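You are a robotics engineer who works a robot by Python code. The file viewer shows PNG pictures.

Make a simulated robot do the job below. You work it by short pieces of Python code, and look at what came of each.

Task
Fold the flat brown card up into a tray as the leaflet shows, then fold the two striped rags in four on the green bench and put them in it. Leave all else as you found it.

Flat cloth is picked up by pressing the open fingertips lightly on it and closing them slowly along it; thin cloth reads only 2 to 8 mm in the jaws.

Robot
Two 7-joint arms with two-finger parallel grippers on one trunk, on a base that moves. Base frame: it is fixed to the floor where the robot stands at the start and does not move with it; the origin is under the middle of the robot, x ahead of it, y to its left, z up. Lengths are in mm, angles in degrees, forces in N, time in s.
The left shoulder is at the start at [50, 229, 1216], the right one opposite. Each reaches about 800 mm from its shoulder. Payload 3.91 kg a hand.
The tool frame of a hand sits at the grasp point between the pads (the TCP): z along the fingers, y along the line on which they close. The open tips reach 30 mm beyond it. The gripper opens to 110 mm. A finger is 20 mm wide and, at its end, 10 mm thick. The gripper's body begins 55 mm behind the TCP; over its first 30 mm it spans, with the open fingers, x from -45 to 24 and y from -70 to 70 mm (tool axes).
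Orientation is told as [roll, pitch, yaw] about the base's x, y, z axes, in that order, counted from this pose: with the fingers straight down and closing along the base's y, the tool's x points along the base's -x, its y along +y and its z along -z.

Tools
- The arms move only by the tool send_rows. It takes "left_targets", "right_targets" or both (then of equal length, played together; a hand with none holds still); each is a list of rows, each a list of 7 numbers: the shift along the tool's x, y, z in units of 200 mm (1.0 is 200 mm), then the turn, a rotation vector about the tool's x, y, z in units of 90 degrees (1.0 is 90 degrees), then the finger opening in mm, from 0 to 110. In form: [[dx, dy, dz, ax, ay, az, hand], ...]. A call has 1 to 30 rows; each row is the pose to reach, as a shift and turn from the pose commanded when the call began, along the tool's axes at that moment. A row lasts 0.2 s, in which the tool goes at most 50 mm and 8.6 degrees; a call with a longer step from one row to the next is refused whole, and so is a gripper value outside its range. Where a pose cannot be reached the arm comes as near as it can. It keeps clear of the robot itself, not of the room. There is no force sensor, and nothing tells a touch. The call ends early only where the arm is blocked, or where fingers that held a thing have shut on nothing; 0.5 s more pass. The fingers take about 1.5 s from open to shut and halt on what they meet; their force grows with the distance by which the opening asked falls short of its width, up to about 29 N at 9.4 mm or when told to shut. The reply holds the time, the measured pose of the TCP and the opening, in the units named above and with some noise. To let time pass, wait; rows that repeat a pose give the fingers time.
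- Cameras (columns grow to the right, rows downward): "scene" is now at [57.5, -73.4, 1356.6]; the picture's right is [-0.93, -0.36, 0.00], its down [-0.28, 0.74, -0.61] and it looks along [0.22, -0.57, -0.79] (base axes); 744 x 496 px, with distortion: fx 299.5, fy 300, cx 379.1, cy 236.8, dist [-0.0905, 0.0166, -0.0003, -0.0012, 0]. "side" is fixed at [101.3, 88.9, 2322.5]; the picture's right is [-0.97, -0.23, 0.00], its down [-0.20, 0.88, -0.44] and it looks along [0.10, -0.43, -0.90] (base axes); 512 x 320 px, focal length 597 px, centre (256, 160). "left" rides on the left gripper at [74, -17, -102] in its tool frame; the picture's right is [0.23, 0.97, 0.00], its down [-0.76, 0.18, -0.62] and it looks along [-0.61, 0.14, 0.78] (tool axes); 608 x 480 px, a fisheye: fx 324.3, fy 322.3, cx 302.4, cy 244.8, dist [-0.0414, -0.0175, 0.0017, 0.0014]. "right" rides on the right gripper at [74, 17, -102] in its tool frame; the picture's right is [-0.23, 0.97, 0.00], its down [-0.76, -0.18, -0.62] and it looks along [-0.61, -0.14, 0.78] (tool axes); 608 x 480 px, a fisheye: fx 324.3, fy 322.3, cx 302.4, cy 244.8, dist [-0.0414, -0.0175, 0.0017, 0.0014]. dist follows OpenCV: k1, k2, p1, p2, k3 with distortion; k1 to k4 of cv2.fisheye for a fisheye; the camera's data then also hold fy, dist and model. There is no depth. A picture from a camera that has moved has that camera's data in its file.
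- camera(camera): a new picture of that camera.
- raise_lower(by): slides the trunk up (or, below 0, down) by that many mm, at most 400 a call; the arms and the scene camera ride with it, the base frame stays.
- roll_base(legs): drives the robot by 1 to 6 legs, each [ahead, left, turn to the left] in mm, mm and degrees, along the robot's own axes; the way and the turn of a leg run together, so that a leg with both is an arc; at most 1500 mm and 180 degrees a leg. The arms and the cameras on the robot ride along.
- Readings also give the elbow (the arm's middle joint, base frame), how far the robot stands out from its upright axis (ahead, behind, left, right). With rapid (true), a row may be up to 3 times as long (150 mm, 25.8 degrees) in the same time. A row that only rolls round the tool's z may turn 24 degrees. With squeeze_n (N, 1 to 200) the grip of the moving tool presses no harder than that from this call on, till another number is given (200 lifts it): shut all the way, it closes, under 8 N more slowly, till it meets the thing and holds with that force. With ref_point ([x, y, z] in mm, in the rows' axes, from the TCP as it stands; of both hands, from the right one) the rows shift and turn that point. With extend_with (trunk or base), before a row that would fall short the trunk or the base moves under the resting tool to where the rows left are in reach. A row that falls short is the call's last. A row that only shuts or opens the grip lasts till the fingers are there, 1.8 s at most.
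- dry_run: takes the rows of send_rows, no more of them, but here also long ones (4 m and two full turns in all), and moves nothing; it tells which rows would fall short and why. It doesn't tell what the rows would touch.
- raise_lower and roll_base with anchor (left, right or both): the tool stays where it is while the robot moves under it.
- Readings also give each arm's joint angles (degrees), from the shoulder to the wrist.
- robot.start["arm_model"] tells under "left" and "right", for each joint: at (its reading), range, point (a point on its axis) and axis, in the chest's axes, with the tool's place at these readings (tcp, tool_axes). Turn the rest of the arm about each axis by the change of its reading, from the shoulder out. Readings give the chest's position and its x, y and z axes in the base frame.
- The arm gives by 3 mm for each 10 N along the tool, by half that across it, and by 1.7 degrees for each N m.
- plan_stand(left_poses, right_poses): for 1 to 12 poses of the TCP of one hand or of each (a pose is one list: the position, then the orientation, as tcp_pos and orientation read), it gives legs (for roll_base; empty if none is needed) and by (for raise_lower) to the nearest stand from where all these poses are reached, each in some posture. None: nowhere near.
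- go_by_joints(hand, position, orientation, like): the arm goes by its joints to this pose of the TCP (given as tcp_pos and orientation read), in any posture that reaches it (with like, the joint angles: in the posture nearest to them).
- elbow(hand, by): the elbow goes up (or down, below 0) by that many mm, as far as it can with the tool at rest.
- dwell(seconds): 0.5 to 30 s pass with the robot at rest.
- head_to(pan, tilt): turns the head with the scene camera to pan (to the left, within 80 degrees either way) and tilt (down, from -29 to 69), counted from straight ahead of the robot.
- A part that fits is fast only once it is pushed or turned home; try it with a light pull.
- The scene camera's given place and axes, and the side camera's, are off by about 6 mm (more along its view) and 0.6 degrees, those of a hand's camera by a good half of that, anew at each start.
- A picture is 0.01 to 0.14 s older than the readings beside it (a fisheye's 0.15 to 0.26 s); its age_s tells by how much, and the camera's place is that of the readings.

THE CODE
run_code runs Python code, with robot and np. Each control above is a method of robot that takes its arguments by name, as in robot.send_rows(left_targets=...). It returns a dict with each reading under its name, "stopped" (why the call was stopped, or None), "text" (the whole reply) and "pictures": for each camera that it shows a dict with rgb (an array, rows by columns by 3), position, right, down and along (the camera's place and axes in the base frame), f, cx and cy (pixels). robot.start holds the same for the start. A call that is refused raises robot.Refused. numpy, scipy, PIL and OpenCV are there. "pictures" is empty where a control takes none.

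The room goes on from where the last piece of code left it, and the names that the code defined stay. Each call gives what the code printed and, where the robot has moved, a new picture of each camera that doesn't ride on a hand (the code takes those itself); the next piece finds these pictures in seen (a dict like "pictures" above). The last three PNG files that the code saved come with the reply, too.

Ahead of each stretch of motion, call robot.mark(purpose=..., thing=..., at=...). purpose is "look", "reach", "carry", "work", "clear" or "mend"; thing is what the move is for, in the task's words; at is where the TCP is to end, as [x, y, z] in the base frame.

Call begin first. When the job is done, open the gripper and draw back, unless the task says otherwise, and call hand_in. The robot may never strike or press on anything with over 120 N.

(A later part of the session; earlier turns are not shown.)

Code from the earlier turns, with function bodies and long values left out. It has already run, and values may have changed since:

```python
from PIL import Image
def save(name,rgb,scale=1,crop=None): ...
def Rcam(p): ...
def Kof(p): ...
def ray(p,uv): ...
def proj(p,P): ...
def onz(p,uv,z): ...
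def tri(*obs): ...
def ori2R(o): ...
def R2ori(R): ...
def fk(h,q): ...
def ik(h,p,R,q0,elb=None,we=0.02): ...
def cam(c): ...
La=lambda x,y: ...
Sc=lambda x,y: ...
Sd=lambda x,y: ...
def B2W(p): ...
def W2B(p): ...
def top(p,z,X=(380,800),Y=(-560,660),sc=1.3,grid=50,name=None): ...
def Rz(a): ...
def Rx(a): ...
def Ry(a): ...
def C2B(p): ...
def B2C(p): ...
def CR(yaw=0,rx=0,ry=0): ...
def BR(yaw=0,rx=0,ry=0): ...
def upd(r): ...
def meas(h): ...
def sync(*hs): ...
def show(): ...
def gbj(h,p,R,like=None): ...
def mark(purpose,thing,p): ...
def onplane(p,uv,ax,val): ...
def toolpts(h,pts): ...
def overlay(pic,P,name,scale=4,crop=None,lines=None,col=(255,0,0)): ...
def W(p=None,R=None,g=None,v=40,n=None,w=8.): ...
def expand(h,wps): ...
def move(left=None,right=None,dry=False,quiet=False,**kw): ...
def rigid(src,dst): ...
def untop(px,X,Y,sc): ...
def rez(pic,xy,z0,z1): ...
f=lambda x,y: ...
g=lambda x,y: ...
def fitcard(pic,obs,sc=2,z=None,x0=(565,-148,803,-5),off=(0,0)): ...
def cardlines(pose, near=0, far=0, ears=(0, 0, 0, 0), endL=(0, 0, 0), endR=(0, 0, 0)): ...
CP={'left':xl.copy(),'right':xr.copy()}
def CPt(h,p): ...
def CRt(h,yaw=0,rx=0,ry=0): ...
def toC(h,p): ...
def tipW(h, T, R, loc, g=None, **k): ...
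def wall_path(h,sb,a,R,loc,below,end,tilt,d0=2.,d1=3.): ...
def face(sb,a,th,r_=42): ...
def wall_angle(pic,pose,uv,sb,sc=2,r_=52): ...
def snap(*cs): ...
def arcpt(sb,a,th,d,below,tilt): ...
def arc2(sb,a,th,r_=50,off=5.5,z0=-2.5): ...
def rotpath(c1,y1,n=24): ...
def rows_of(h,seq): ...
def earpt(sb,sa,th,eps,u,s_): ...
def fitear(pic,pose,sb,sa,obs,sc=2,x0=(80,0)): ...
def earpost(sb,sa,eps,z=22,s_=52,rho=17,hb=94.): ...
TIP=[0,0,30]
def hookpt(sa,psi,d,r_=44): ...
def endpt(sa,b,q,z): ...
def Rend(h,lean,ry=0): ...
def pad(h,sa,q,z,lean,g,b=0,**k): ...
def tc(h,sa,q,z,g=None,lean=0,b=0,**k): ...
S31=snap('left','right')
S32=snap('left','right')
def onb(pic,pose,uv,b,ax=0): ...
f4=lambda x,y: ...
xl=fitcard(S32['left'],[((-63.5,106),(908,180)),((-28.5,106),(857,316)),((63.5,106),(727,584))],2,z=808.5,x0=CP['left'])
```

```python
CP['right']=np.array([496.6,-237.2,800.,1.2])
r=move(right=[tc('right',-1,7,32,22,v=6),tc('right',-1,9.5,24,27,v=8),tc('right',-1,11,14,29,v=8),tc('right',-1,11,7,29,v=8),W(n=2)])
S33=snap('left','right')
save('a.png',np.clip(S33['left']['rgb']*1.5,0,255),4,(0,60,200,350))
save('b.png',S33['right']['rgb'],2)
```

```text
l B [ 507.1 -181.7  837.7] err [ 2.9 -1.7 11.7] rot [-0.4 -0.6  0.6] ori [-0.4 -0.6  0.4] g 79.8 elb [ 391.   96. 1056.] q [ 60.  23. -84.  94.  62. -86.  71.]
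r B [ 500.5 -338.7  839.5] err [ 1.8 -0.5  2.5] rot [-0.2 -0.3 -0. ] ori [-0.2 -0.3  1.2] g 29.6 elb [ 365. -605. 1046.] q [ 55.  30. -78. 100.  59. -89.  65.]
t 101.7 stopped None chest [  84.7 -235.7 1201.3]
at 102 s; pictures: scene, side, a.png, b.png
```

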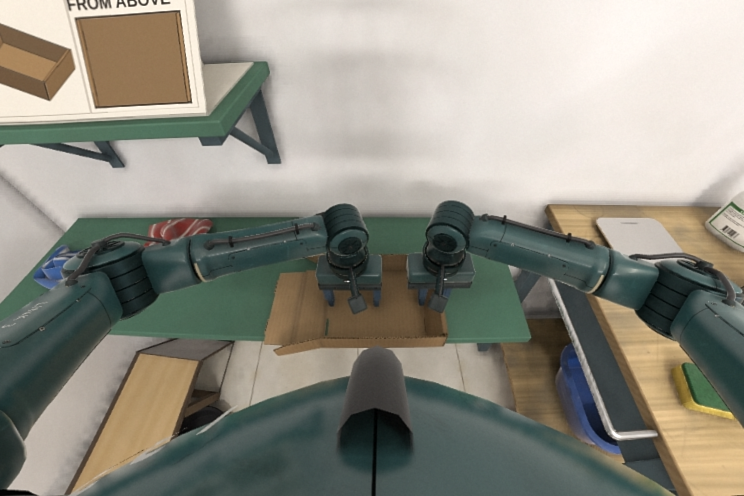

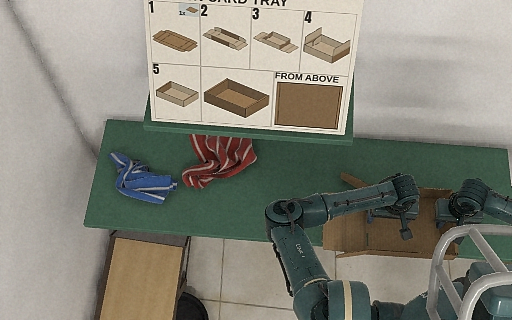

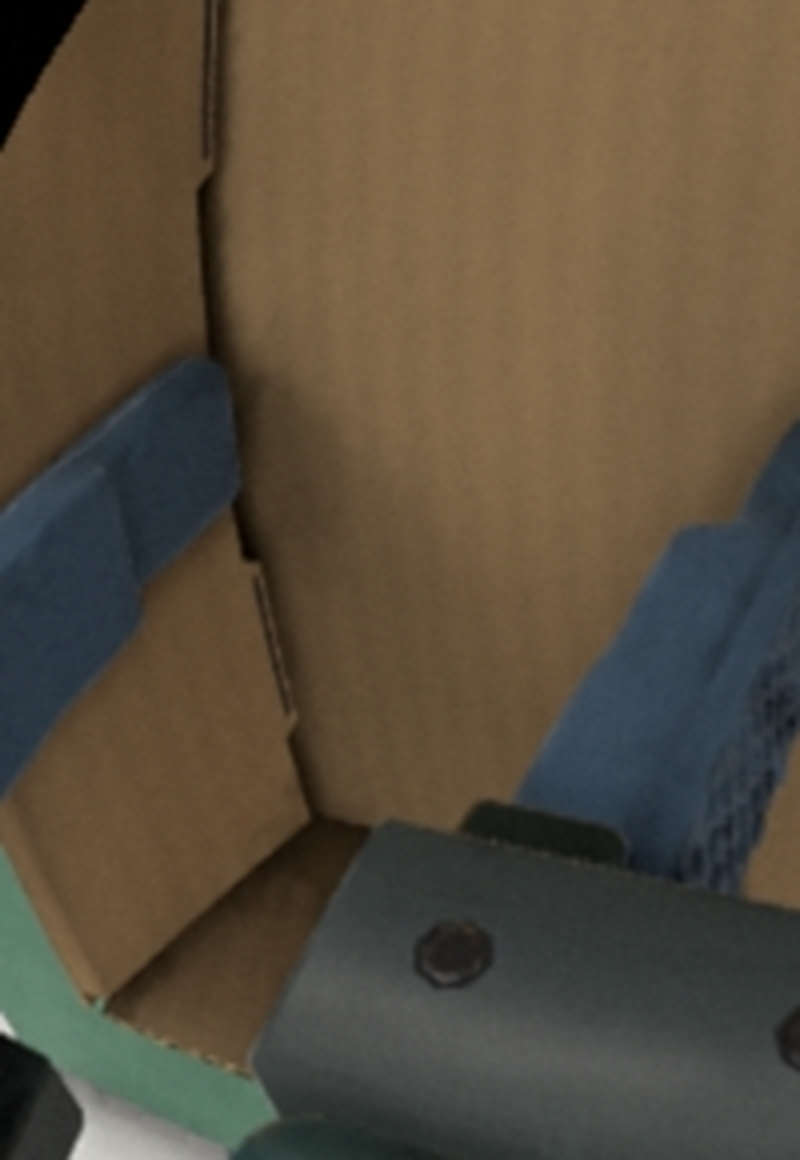

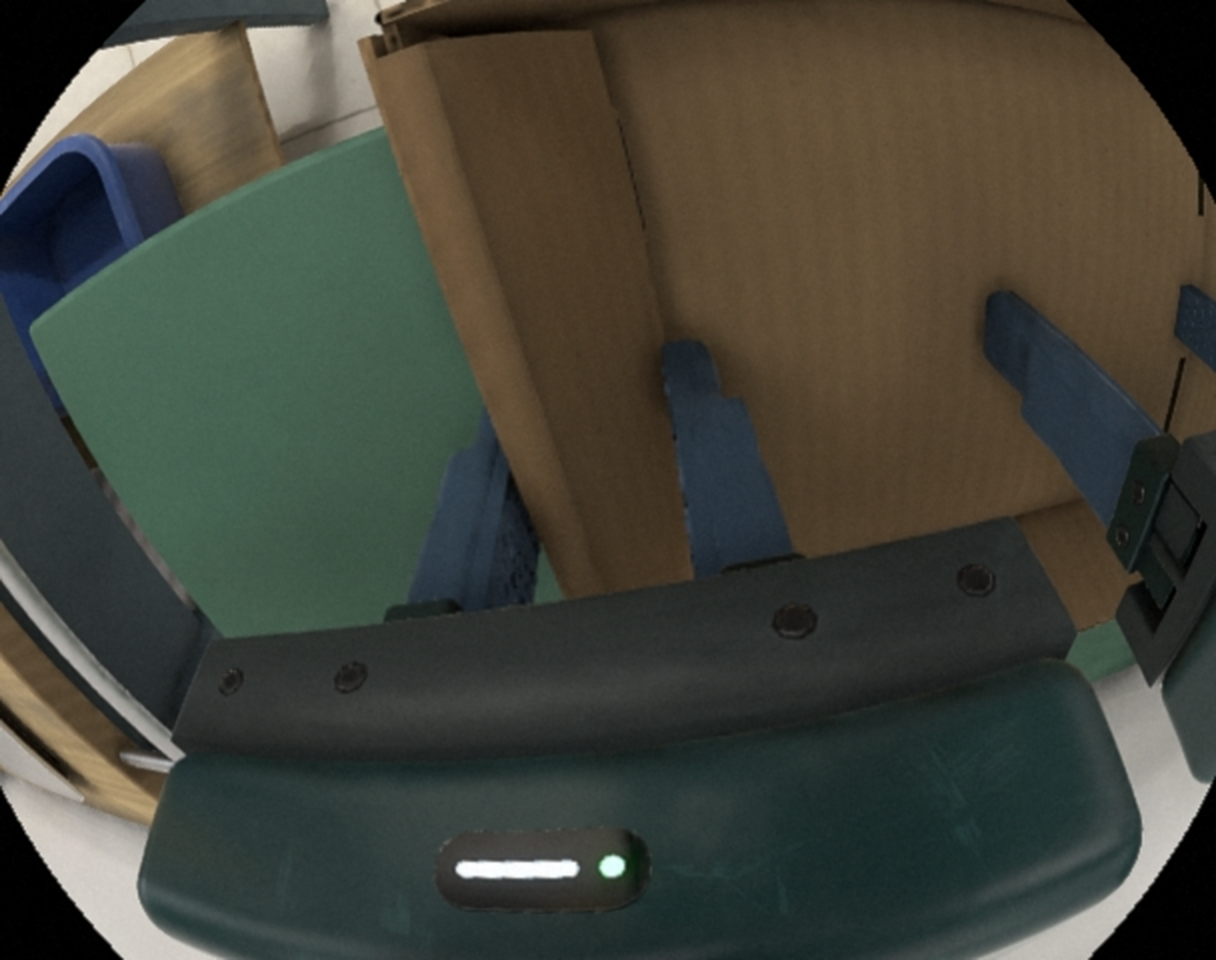

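```python
r=move(right=[tc('right',-1,8.5,9,21,v=8),tc('right',-1,5.5,9,13,v=8),tc('right',-1,2.5,9,0,v=8),W(n=3)])
S34=snap('left','right')
save('a.png',np.clip(S34['left']['rgb']*1.5,0,255),4,(0,60,200,350))
overlay(S34['right'],None,'b.png',2,None,cardlines(CP['right']-[0,0,3.5,0],near=88,far=88,ears=(-13,90,-31,90),endR=(90,90,90)))
```

```text
l B [ 507.  -181.7  837.7] err [ 2.8 -1.6 11.7] rot [-0.4 -0.6  0.6] ori [-0.4 -0.6  0.4] g 79.8 elb [ 391.   96. 1056.] q [ 60.  23. -84.  94.  62. -86.  71.]
r B [ 500.5 -348.3  840.6] err [ 1.7 -1.6  1.6] rot [ 0.1 -0.2 -0.2] ori [ 0.1 -0.2  1. ] g 9.1 elb [ 360. -614. 1047.] q [ 55.  32. -77. 101.  60. -88.  64.]
t 103.9 stopped None chest [  84.6 -235.9 1201.4]
at 104 s; pictures: scene, side, a.png, b.png
```

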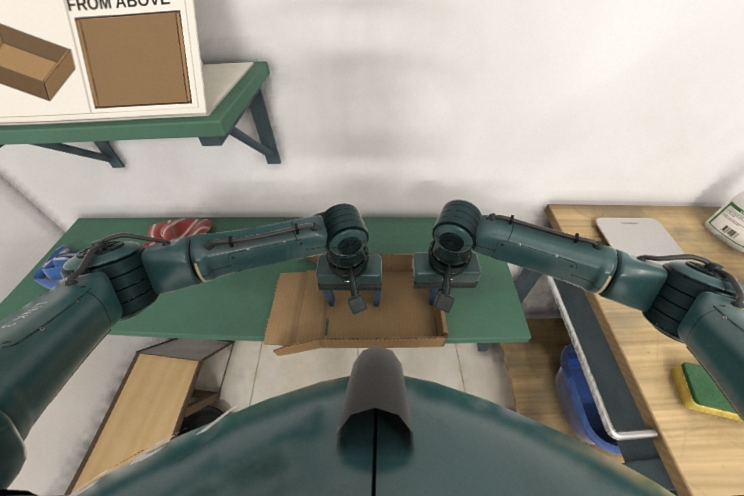

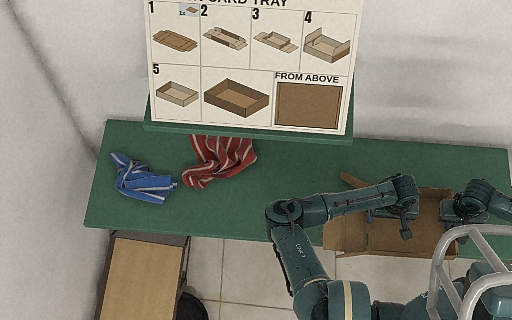

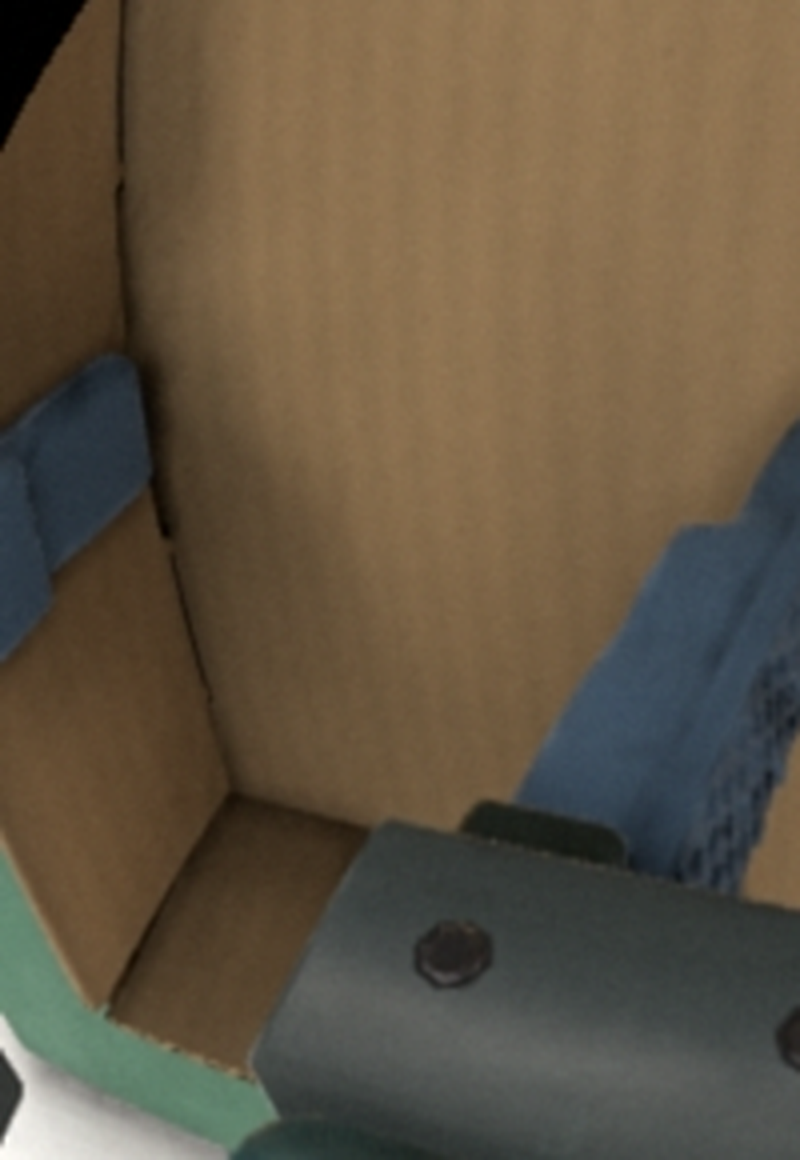

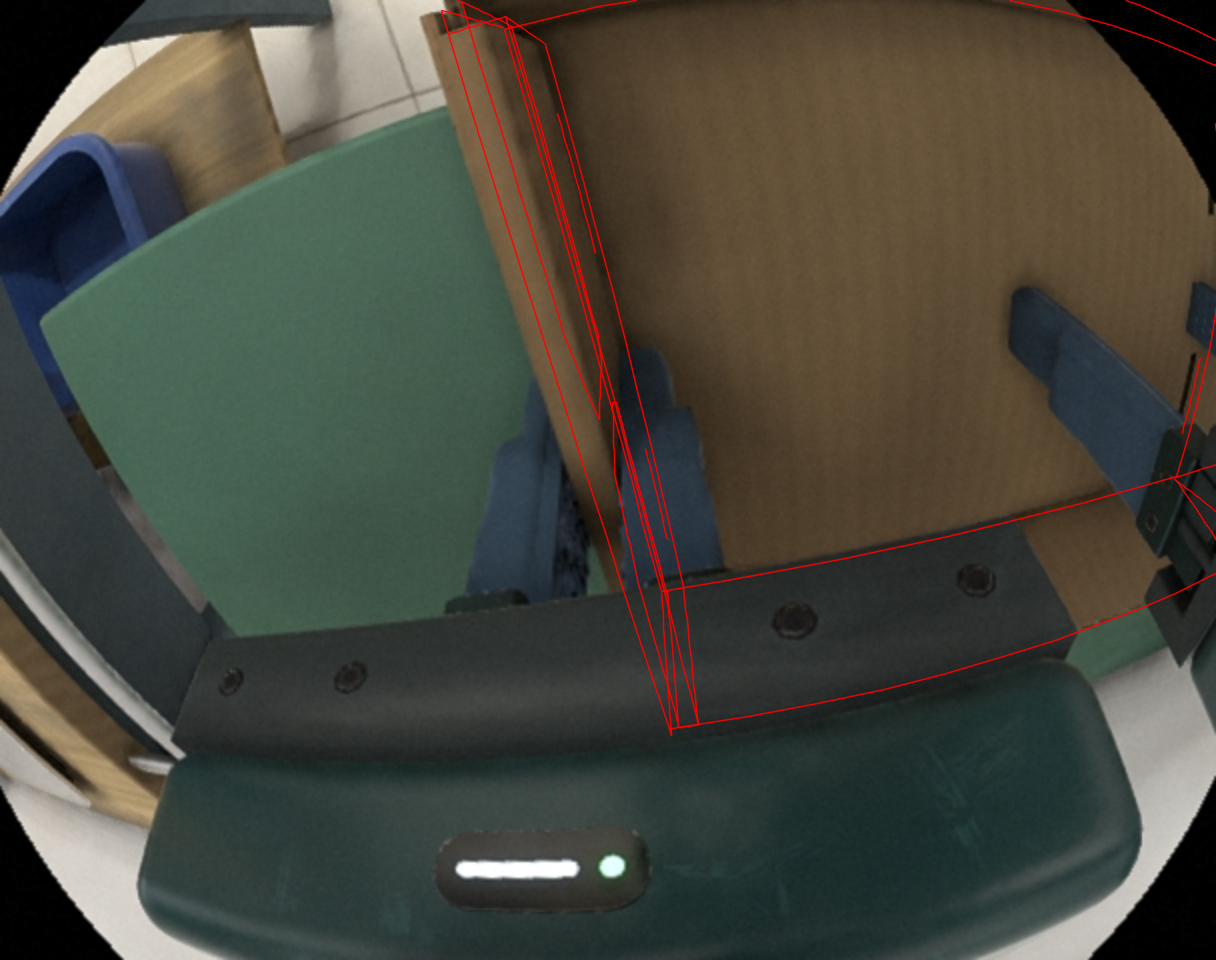

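```python
print(r['text'][-400:]); print([k for k in r.keys()])
r=move(right=[tc('right',-1,1.5,3,0,v=4),W(n=1)])
r=move(right=[tc('right',-1,4,10,22,v=8),W(n=2)])
S35=snap('left','right')
save('a.png',np.clip(S35['left']['rgb']*1.5,0,255),5,(0,20,160,330))
save('b.png',S35['right']['rgb'],2)
```

```text
, 64.3]
right_elbow: [-556.0, -444.2, 1046.9]
right joints allow a turn about the tool's z of: [140.0, -240.0]
trunk travel left (down, up): [-421.0, 82.0]
robot x, y, heading: [-217.9, -119.5, -81.8]
stands out: [460.0, 300.0, 390.0, 440.0]
chest position: [-221.4, -117.4, 1201.4]
chest axes: [[0.1407, -0.9901, 0.0018], [0.9901, 0.1407, 0.0003], [-0.0006, 0.0017, 1.0]]
head pan, tilt: [0.0, 48.0]
['stopped', 'text', 'time_s', 'left_tcp_pos', 'left_orientation', 'left_grip_width', 'left_joint angles', 'left_elbow', 'right_tcp_pos', 'right_orientation', 'right_grip_width', 'right_joint angles', 'right_elbow', "right joints allow a turn about the tool's z of", 'trunk travel left (down, up)', 'robot x, y, heading', 'stands out', 'chest position', 'chest axes', 'head pan, tilt', 'pictures']
l B [ 507.  -181.7  837.7] err [ 2.8 -1.6 11.7] rot [-0.4 -0.7  0.6] ori [-0.4 -0.7  0.4] g 79.8 elb [ 391.   96. 1056.] q [ 60.  23. -84.  94.  62. -86.  71.]
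r B [ 500.6 -348.6  840.6] err [ 1.7 -0.9  7.6] rot [-0.2 -0.2 -0.2] ori [-0.2 -0.2  1. ] g 8.6 elb [ 362. -613. 1047.] q [ 55.  32. -77. 100.  60. -89.  64.]
t 104.7 stopped None chest [  84.1 -235.6 1201.7]
l B [ 507.  -181.7  837.7] err [ 2.8 -1.6 11.7] rot [-0.4 -0.5  0.6] ori [-0.4 -0.5  0.4] g 79.8 elb [ 391.   96. 1055.] q [ 60.  23. -84.  94.  62. -86.  71.]
r B [ 499.7 -344.5  839.6] err [ 0.8  0.7 -0.4] rot [ 0.  -0.1 -0.1] ori [ 0.  -0.1  1.1] g 21.6 elb [ 361. -611. 1046.] q [ 55.  32. -77. 100.  60. -89.  65.]
t 105.4 stopped None chest [  84.9 -235.6 1201.3]
at 105 s; pictures: scene, side, a.png, b.png
```

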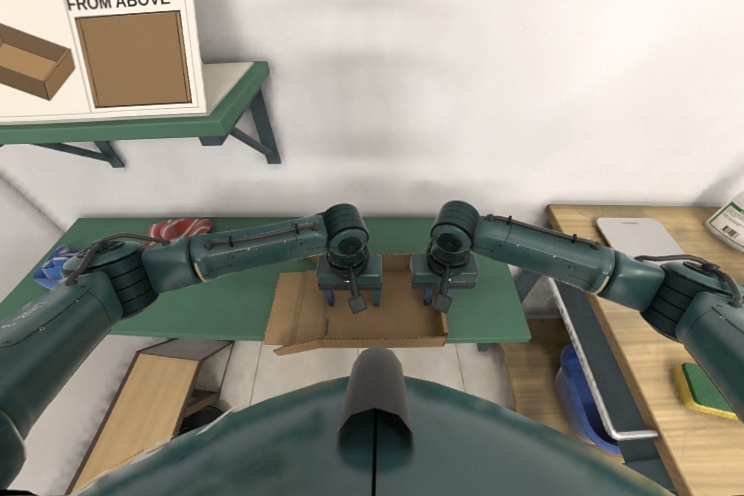

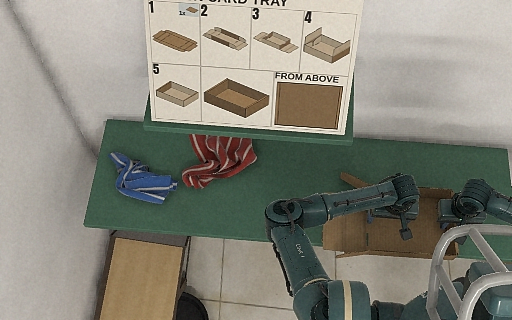

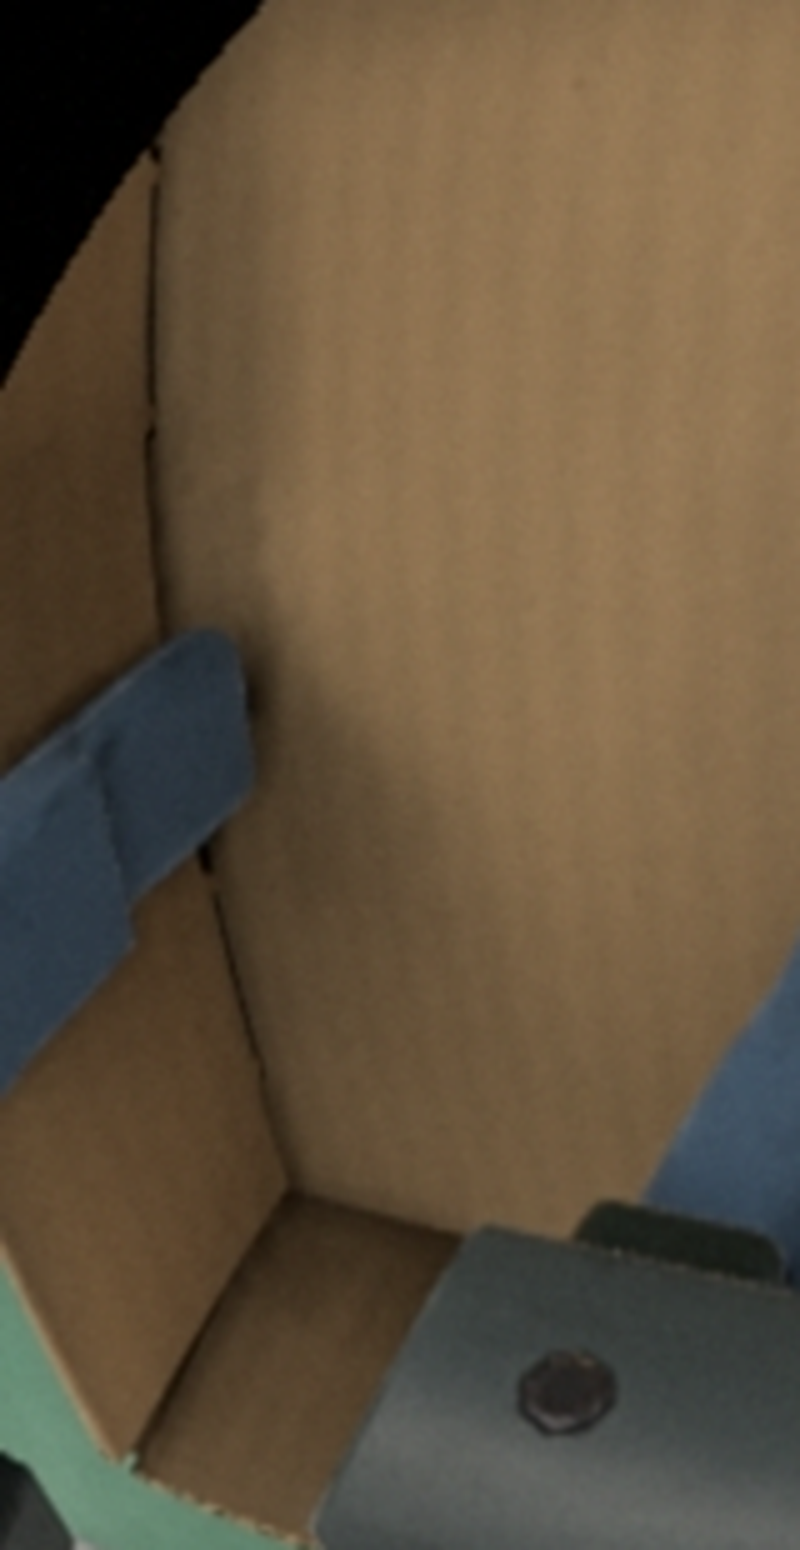

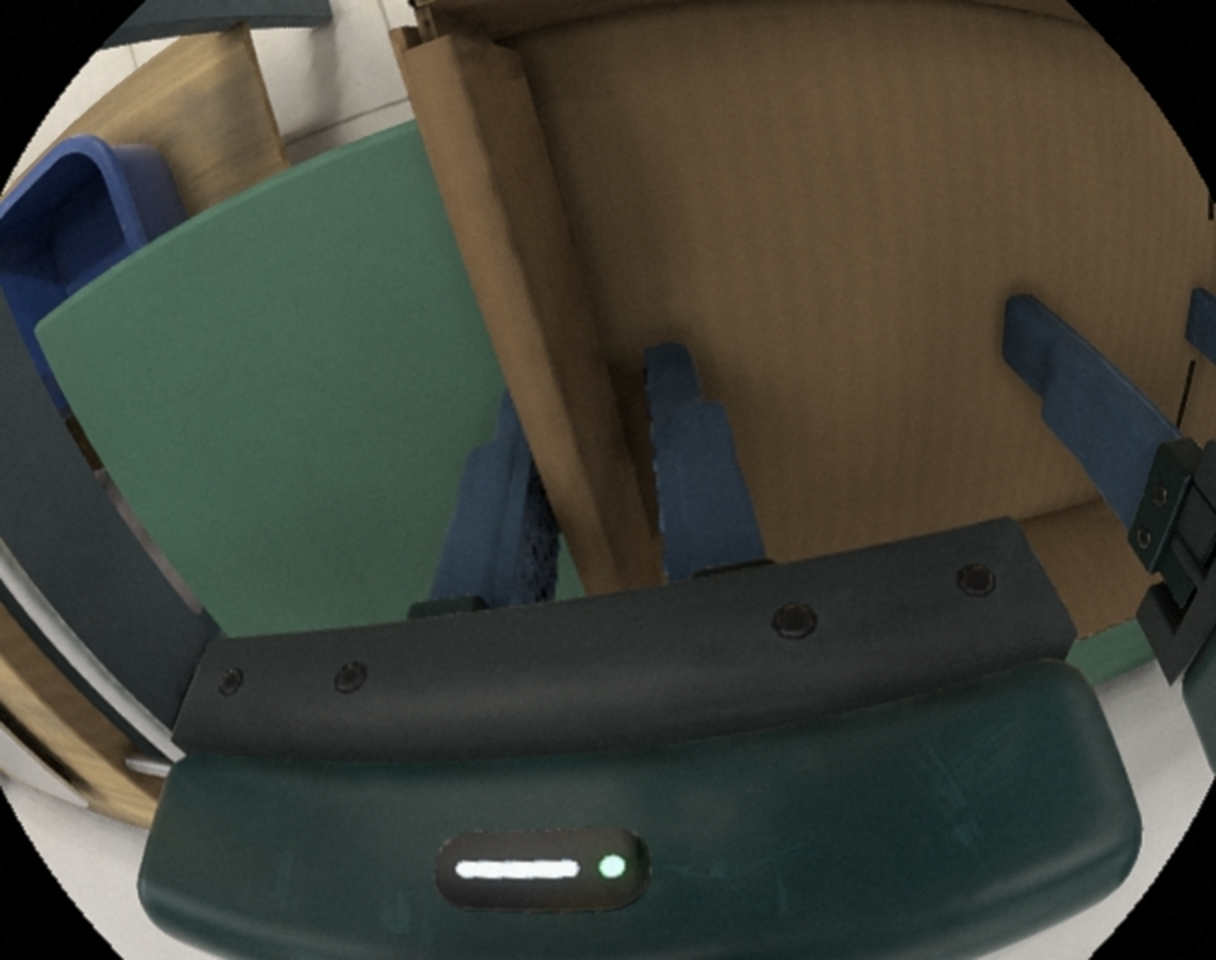

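```python
r=move(right=[tc('right',-1,4,62,22,v=26),tc('right',-1,23.5,63,v=20),tc('right',-1,23.5,54,v=9),tc('right',-1,23.5,45,v=4.5),W(n=2)])
S36=snap('left','right')
p_,R_=meas('right'); print(toC('right',p_+R_@np.array(TIP)))
def cmpimg(ims,crop,sc,name,gain=1.5):
    o=[np.array(Image.fromarray(np.clip(p['rgb']*gain,0,255).astype(np.uint8)).crop(crop).resize((int((crop[2]-crop[0])*sc),int((crop[3]-crop[1])*sc)),Image.BICUBIC)) for p in ims]
    Image.fromarray(np.concatenate(o,1)).save(name)
cmpimg([S34['left'],S35['left'],S36['left']],(10,40,80,280),6,'a.png')
save('b.png',S36['right']['rgb'],2)
```

```text
l B [ 506.9 -181.7  837.7] err [ 2.7 -1.6 11.7] rot [-0.4 -0.7  0.6] ori [-0.4 -0.7  0.4] g 79.8 elb [ 391.   95. 1056.] q [ 60.  23. -84.  94.  62. -86.  71.]
r B [ 499.4 -324.6  883.5] err [0.9 1.  8.5] rot [-0.4 -0.5 -0.2] ori [-0.4 -0.5  1. ] g 21.8 elb [ 377. -597. 1057.] q [ 58.  29. -75. 103.  62. -95.  68.]
t 107.1 stopped None chest [  83.7 -235.4 1201.7]
[  1.2 -87.7  53.5]
at 107 s; pictures: scene, side, a.png, b.png
```

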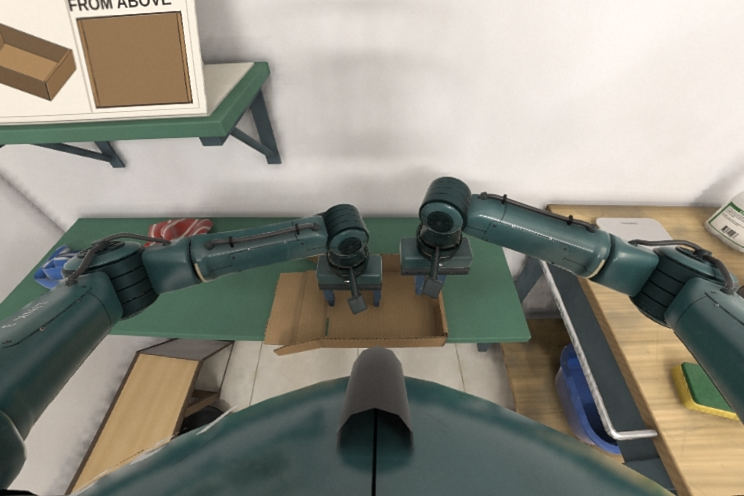

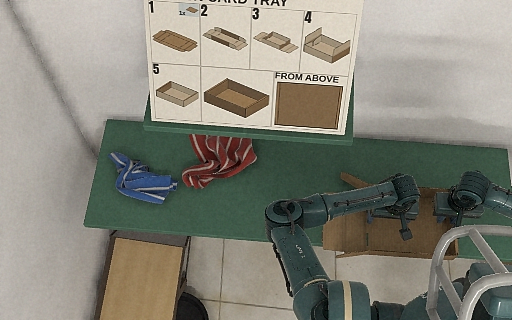

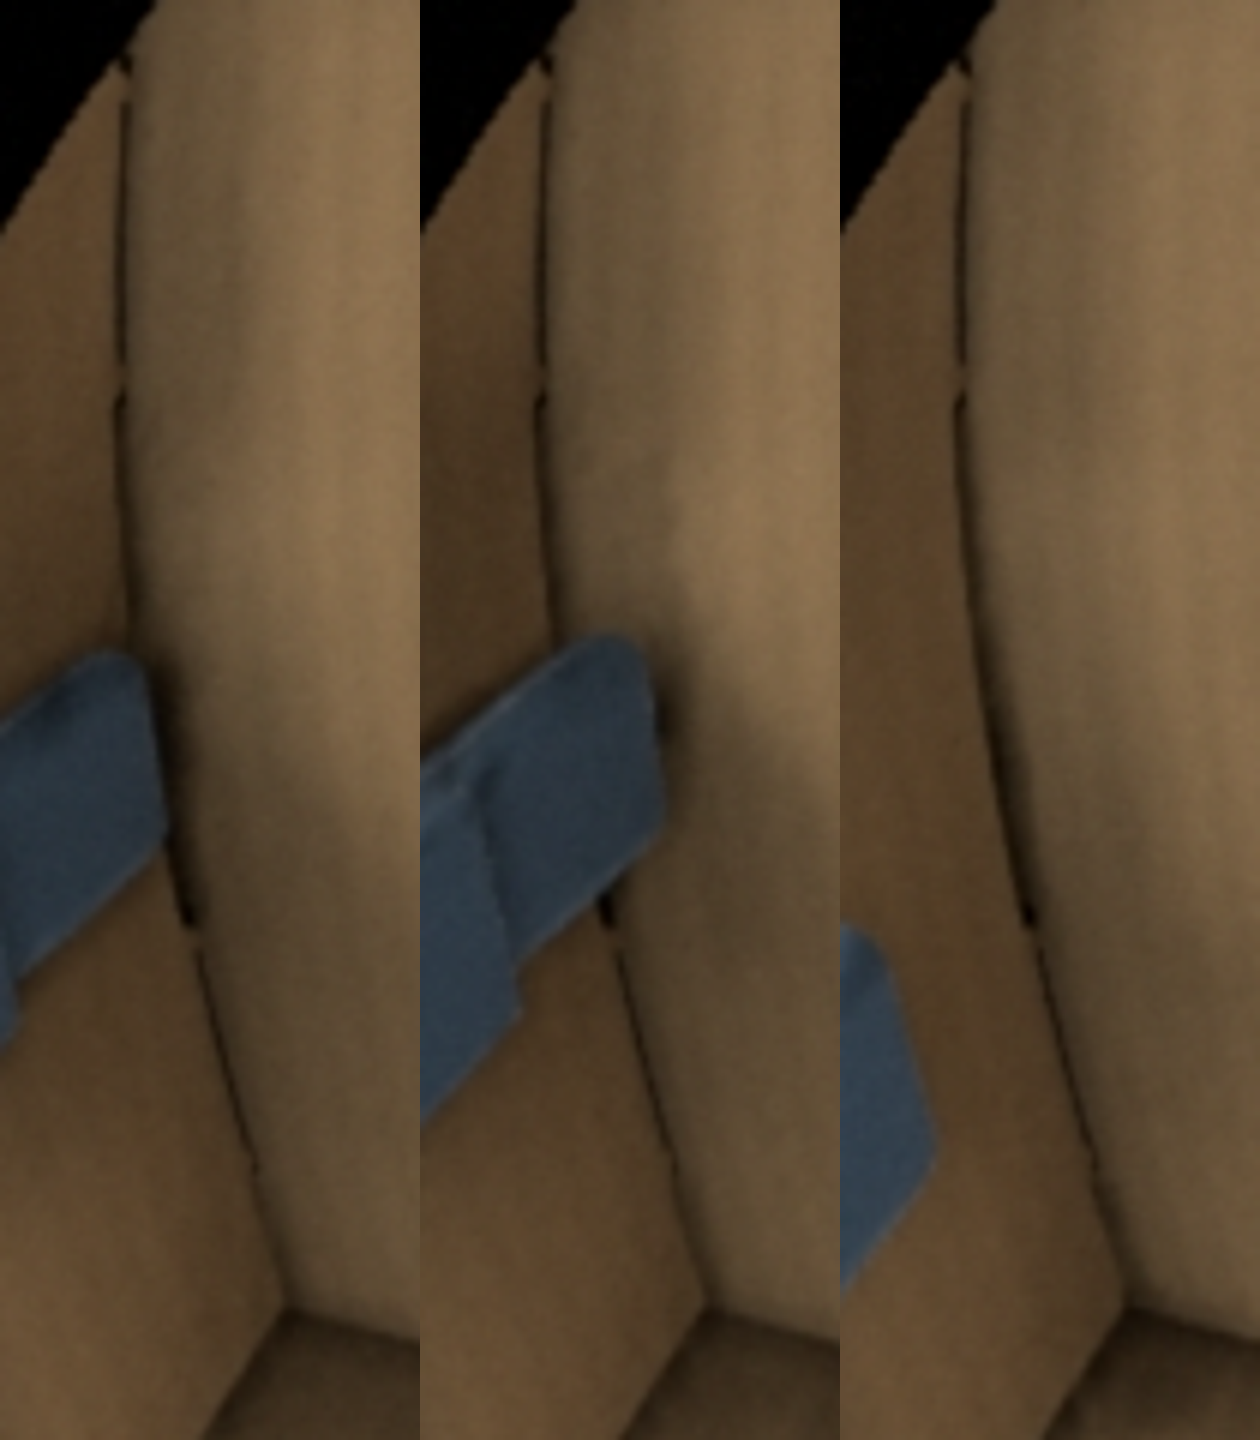

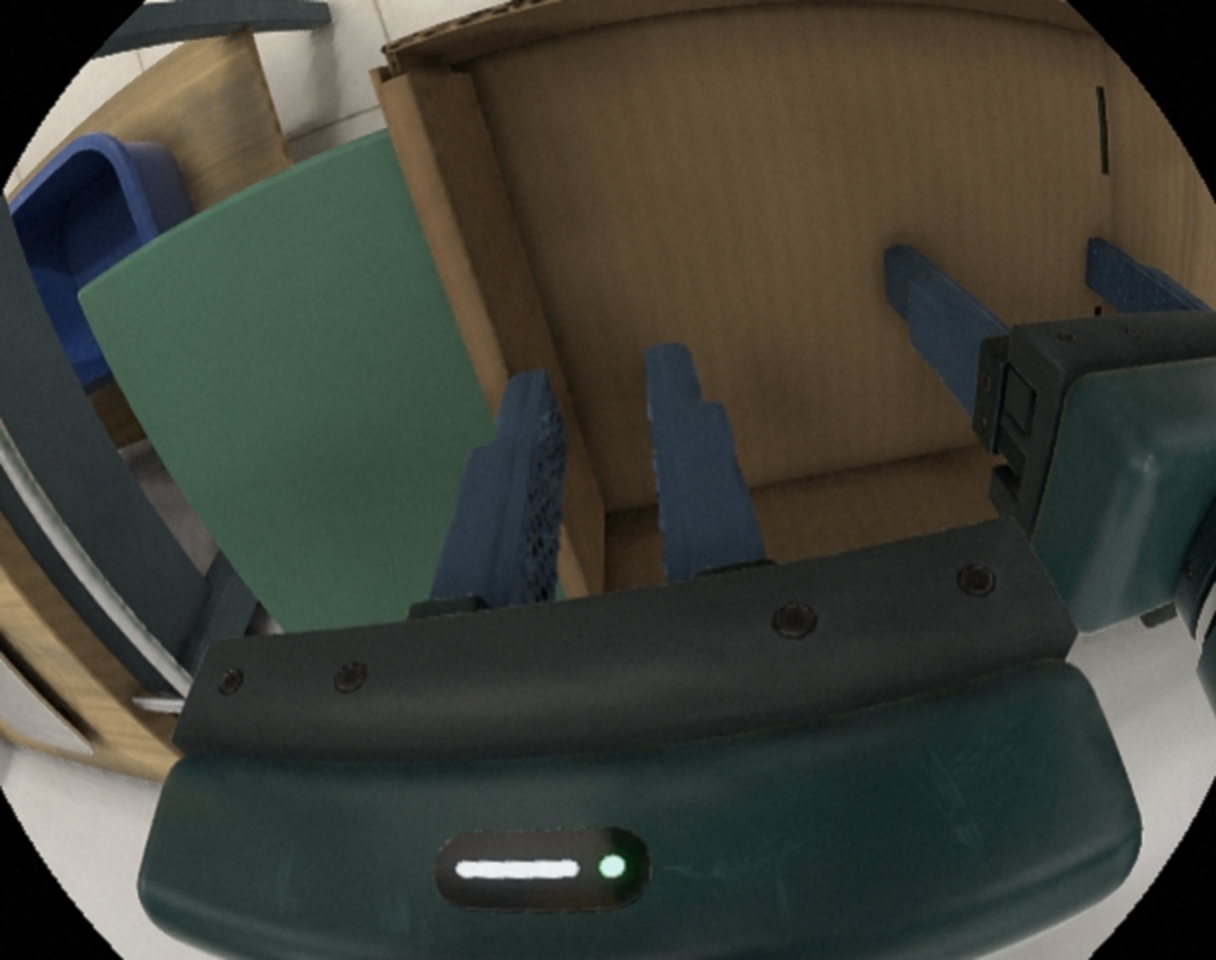

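```python
CP['left']=np.array([499.5,-238,808.,0.8])
def RL(lean=0,ry=0): return CRt('left',0,rx=-lean,ry=ry)
mark("reach","flat brown card: near left ear",CPt('left',earpost(-1,1,-26,52,hb=88)))
pl=meas('left')[0]
r=move(left=[W(pl+[-1,1,6],n=1),tipW('left',[0,75,45],RL(),TIP,0,v=30),tipW('left',[-50,125,66],RL(),TIP,v=40),tipW('left',earpost(-1,1,-26,64,rho=20,hb=88),RL(),TIP,v=40),tipW('left',earpost(-1,1,-26,24,rho=20,hb=88),RL(),TIP,v=22),W(n=1)],
       right=[W(n=2),tc('right',-1,26,64,v=12),tipW('right',[6,-52,62],Rend('right',0),TIP,66,v=20),tipW('right',[8,-51,8],Rend('right',0),TIP,v=25),tipW('right',[8,-51,-11],Rend('right',0),TIP,v=7),W(n=1)])
S37=snap('left','right')
p_,R_=meas('right'); print(toC('right',p_+R_@np.array(TIP)))
overlay(S37['left'],None,'a.png',2,None,cardlines(CP['left'],near=88,far=88,ears=(-13,90,-31,90),endR=(90,90,90)))
overlay(S37['right'],None,'b.png',2,None,cardlines(CP['right']-[0,0,3.5,0],near=88,far=88,ears=(-13,90,-31,90),endR=(90,90,90)))
```

```text
l B [368.8 -92.1 862.6] err [ 0.2 -0.3  0.6] rot [0.2 0.  0.1] ori [0.2 0.  0.9] g 0.0 elb [ 320.  203. 1065.] q [ 53.  46. -85. 131.  56. -90.  84.]
r B [ 506.9 -287.7  830.8] err [ 1.3  0.3 11.8] rot [-0.4 -0.2  0.1] ori [-0.4 -0.2  1.3] g 65.8 elb [ 381. -559. 1036.] q [ 55.  21. -79.  92.  58. -89.  67.]
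t 110.5 stopped None chest [  84.  -235.6 1201. ]
[  9.4 -51.    0.8]
at 111 s; pictures: scene, side, a.png, b.png
```

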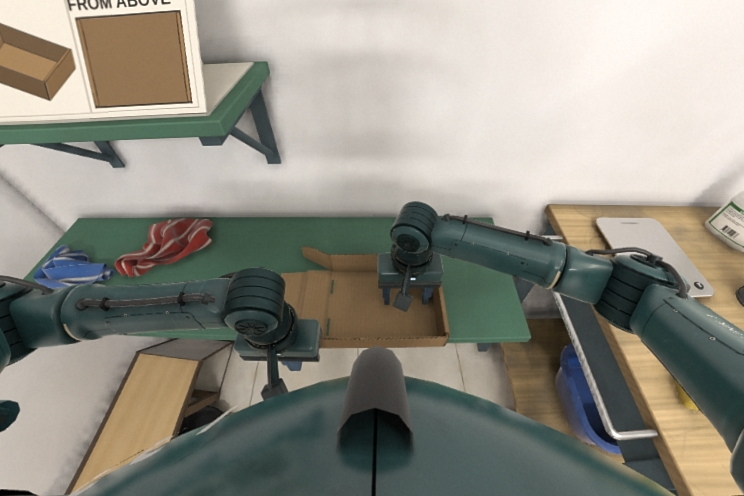

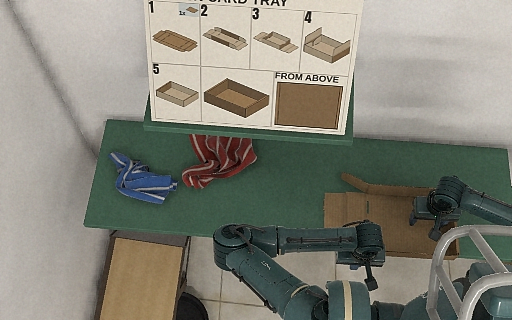

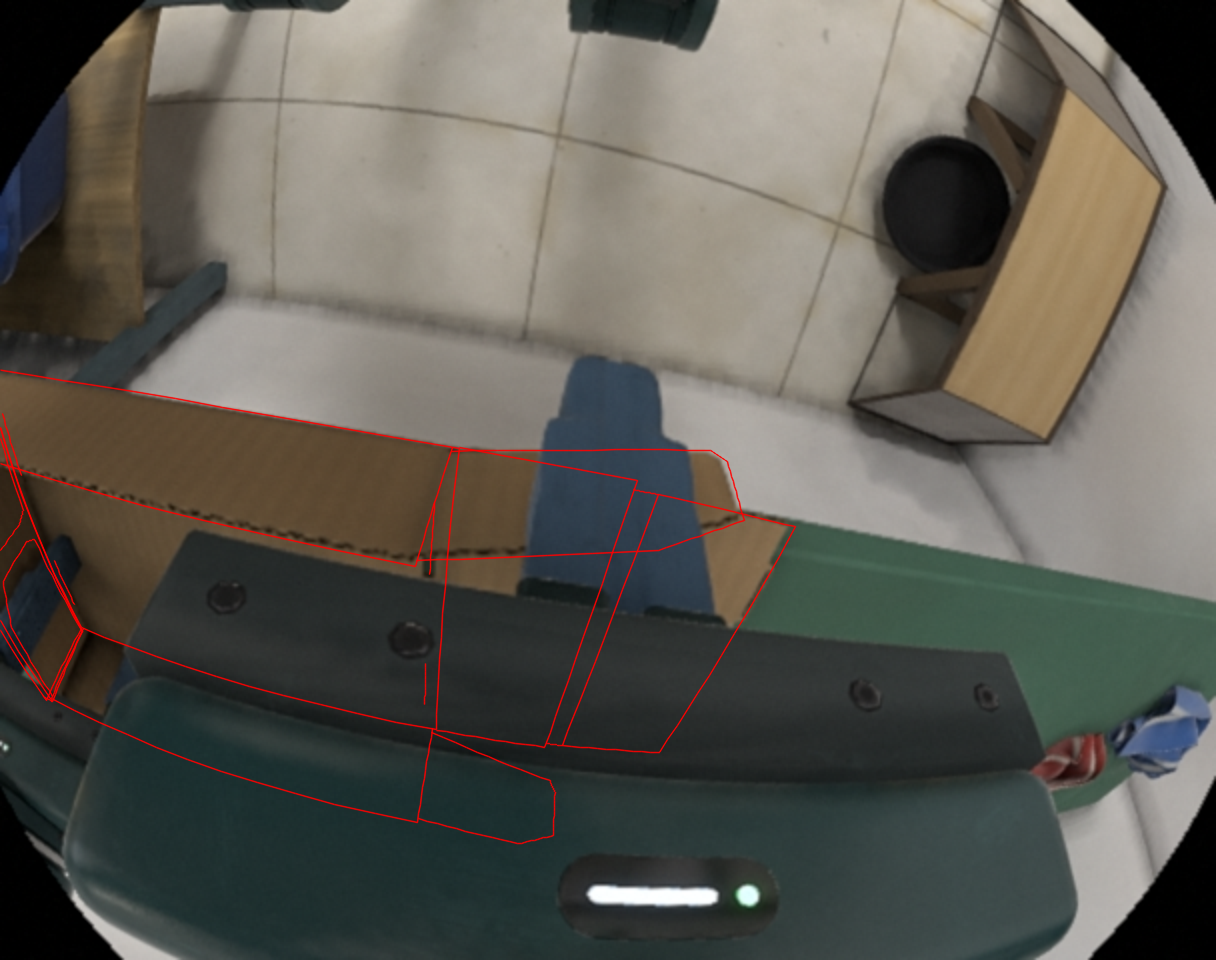

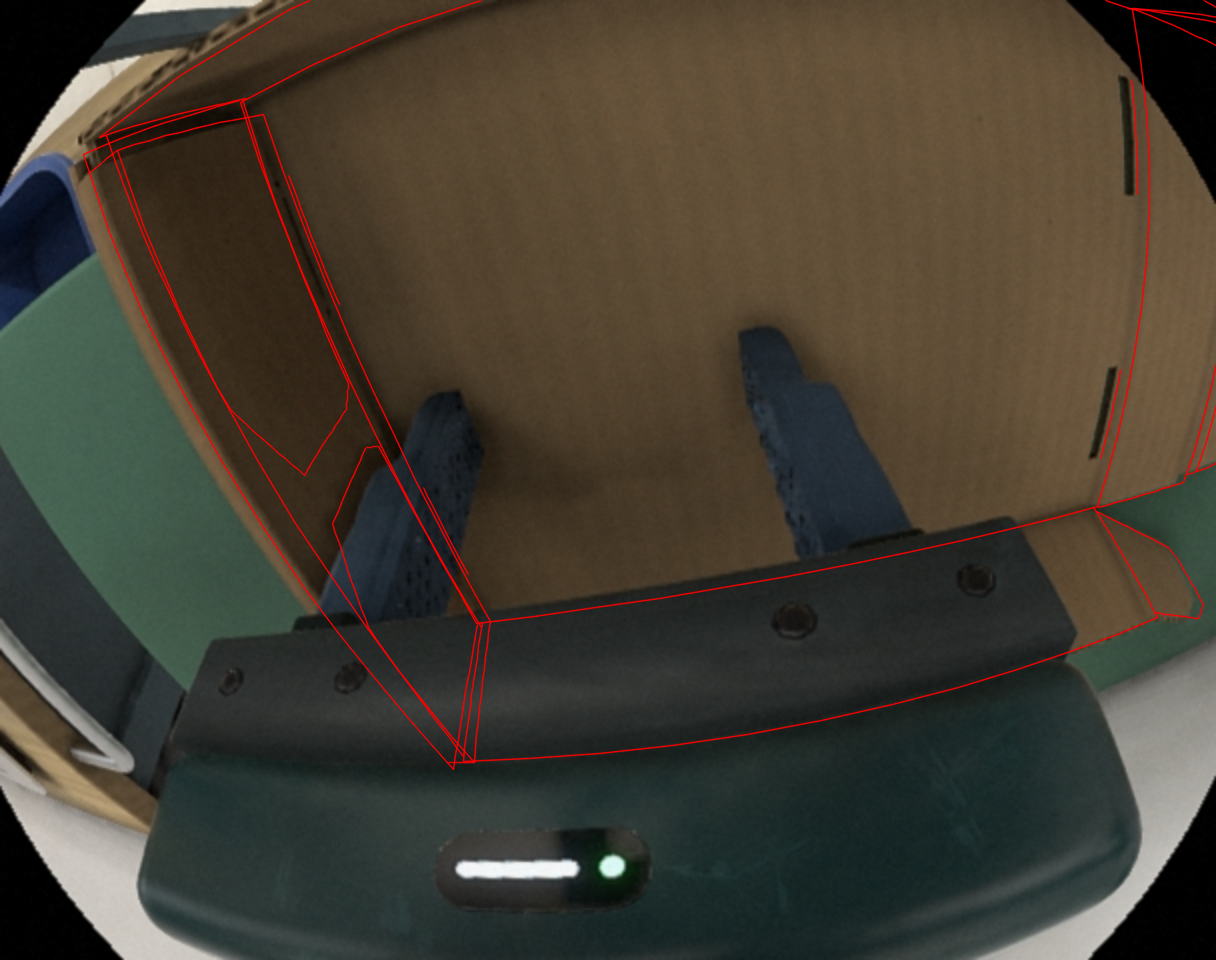

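```python
def leanof(e): return float(np.clip((e-50)/80*15,0,15))
mark("work","flat brown card: near left ear",CPt('left',earpost(-1,1,147,52,hb=88)))
wps=[tipW('left',earpost(-1,1,e,hb=88,rho=15),RL(leanof(e)),TIP,v=25) for e in(0,22,44,66,88,108,124,138,147)]+[W(n=1)]
r=move(left=wps,quiet=True)
mark("reach","flat brown card: far left ear",CPt('left',earpost(1,1,-44,52,hb=88)))
wps=[tipW('left',earpost(-1,1,e,z,hb=88,rho=15),RL(leanof(e)*.8),TIP,v=25) for e,z in((128,22),(106,24),(84,32),(66,46))]
wps+=[tipW('left',[-25,148,64],RL(0,-5),TIP,v=30),tipW('left',[70,138,65],RL(0,-12),TIP,v=42),tipW('left',earpost(1,1,-44,62,rho=20,hb=88),RL(0,-10),TIP,v=35),tipW('left',earpost(1,1,-44,24,rho=22,hb=88),RL(0,-8),TIP,v=22),W(n=1)]
r=move(left=wps,dry=True)
if 'every row' in r['text']:
    r=move(left=wps)
S38=snap('left','right')
overlay(S38['left'],None,'a.png',2,None,cardlines(CP['left'],near=88,far=88,ears=(72,90,-31,90),endR=(90,90,90)))
```

```text
13 rows; every row is in reach
l B [ 633.8 -103.7  862.1] err [0.4 0.3 0.4] rot [ 0.  -0.3  0.1] ori [-0.  -8.3  0.9] g 0.0 elb [ 401.  110. 1086.] q [ 66.  26. -80.  76.  63. -79.  51.]
r B [ 507.1 -287.6  830.8] err [ 1.4  0.5 11.8] rot [-0.3 -0.2  0.1] ori [-0.3 -0.2  1.3] g 65.8 elb [ 381. -559. 1036.] q [ 55.  21. -79.  92.  58. -89.  67.]
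t 116.5 stopped None chest [  84.1 -235.9 1201.1]
at 117 s; pictures: scene, side, a.png
```

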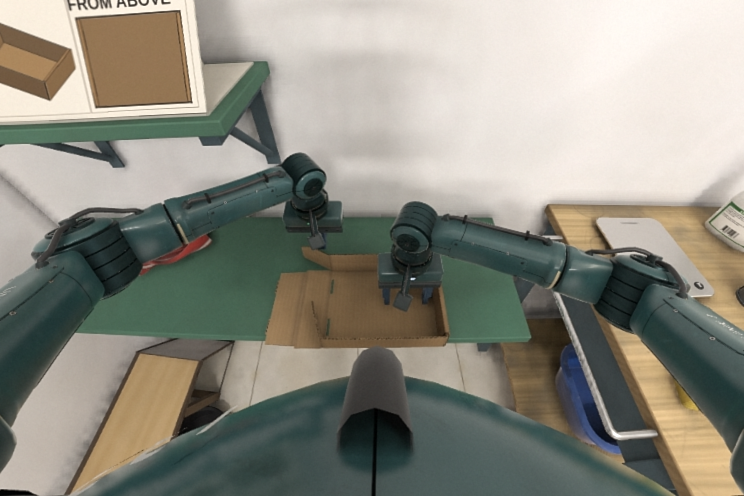

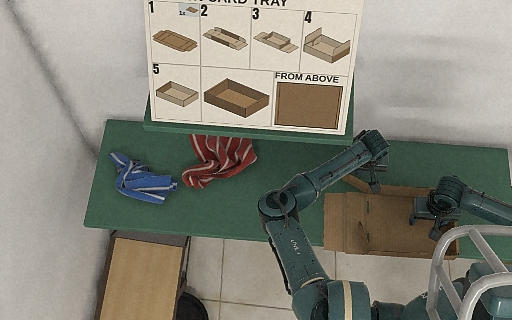

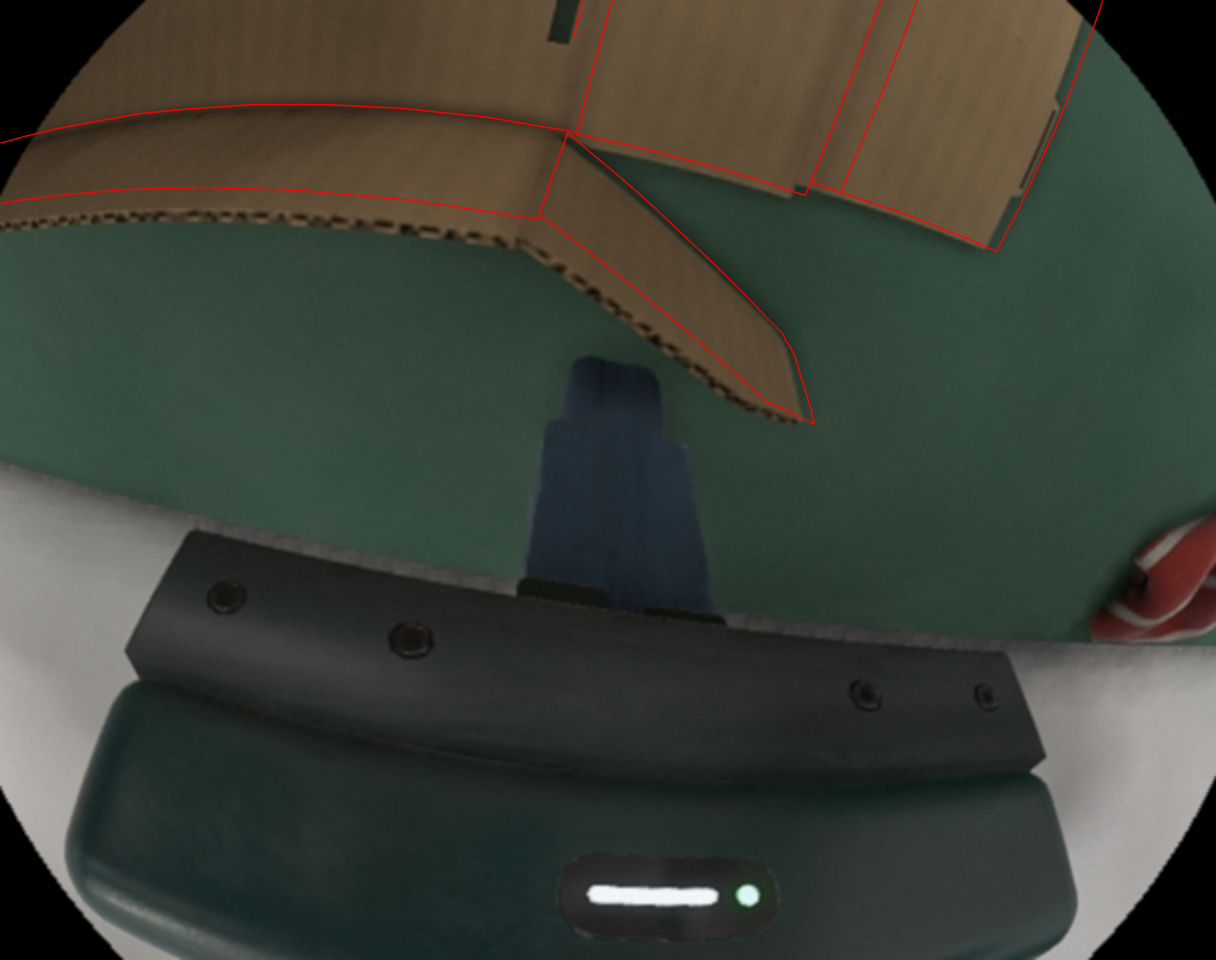

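```python
CP['left']=np.array([499.8,-239.5,808.,0.8])
mark("work","flat brown card: far left ear",CPt('left',earpost(1,1,146,52,hb=90)))
wps=[tipW('left',earpost(1,1,e,hb=90,rho=15),RL(leanof(e),-8),TIP,v=25) for e in(-22,0,22,44,66,88,108,124,137,146)]+[W(n=1)]
r=move(left=wps,quiet=True)
G=46; HC=[-10,-(G/2+10),14]; HK=[-10,-(G/2+10),30]; BK=[0,-(G/2+10),30]; PD=[0,-G/2,30]
Rh=RL(0,-28)
app=[tipW('left',earpost(1,1,e,z,hb=90,rho=15),RL(leanof(e)*.8,-9),TIP,v=25) for e,z in((128,22),(106,24),(84,32),(66,46))]
app+=[tipW('left',[15,160,63],RL(0,-16),TIP,v=30),tipW('left',[-75,182,62],RL(0,-22),TIP,G,v=35),tipW('left',[-104,157,36],RL(0,-26),HC,v=25),tipW('left',[-100,156,0],Rh,HC,v=18),tipW('left',[-91,156,-4],Rh,HC,v=8),W(n=1)]
lift=[tipW('left',hookpt(1,p_,d),Rh,HC,v=12) for p_,d in((0,0),(10,3),(22,4),(36,4),(50,4),(64,4),(77,4))]
r=move(left=app+lift,dry=True)
if 'every row' in r['text']:
    mark("reach","flat brown card: left end wall",CPt('left',[-110,189,15]))
    r=move(left=app)
S39=snap('left','right','scene')
overlay(S39['left'],None,'a.png',2,None,cardlines(CP['left'],near=86,far=84,ears=(72,90,75,90),endR=(90,90,90))+[B2W([[430,-300,805],[430,200,805]])])
save('c.png',S39['scene']['rgb'],5,(230,220,470,400))
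```

```text
25 rows; every row is in reach
l B [391.6 -51.9 811.6] err [ 0.8  0.1 -0.1] rot [ 0.1 -0.1  0. ] ori [  0.1 -28.1   0.8] g 46.0 elb [ 267.  235. 1056.] q [ 43.  55. -96. 133.  10. -78.  92.]
r B [ 507.2 -287.5  830.8] err [ 1.5  0.5 11.8] rot [-0.3 -0.2  0.2] ori [-0.3 -0.2  1.4] g 65.8 elb [ 381. -559. 1036.] q [ 55.  21. -79.  93.  58. -89.  67.]
t 123.0 stopped None chest [  84.1 -235.9 1200.9]
at 123 s; pictures: scene, side, a.png, c.png
```

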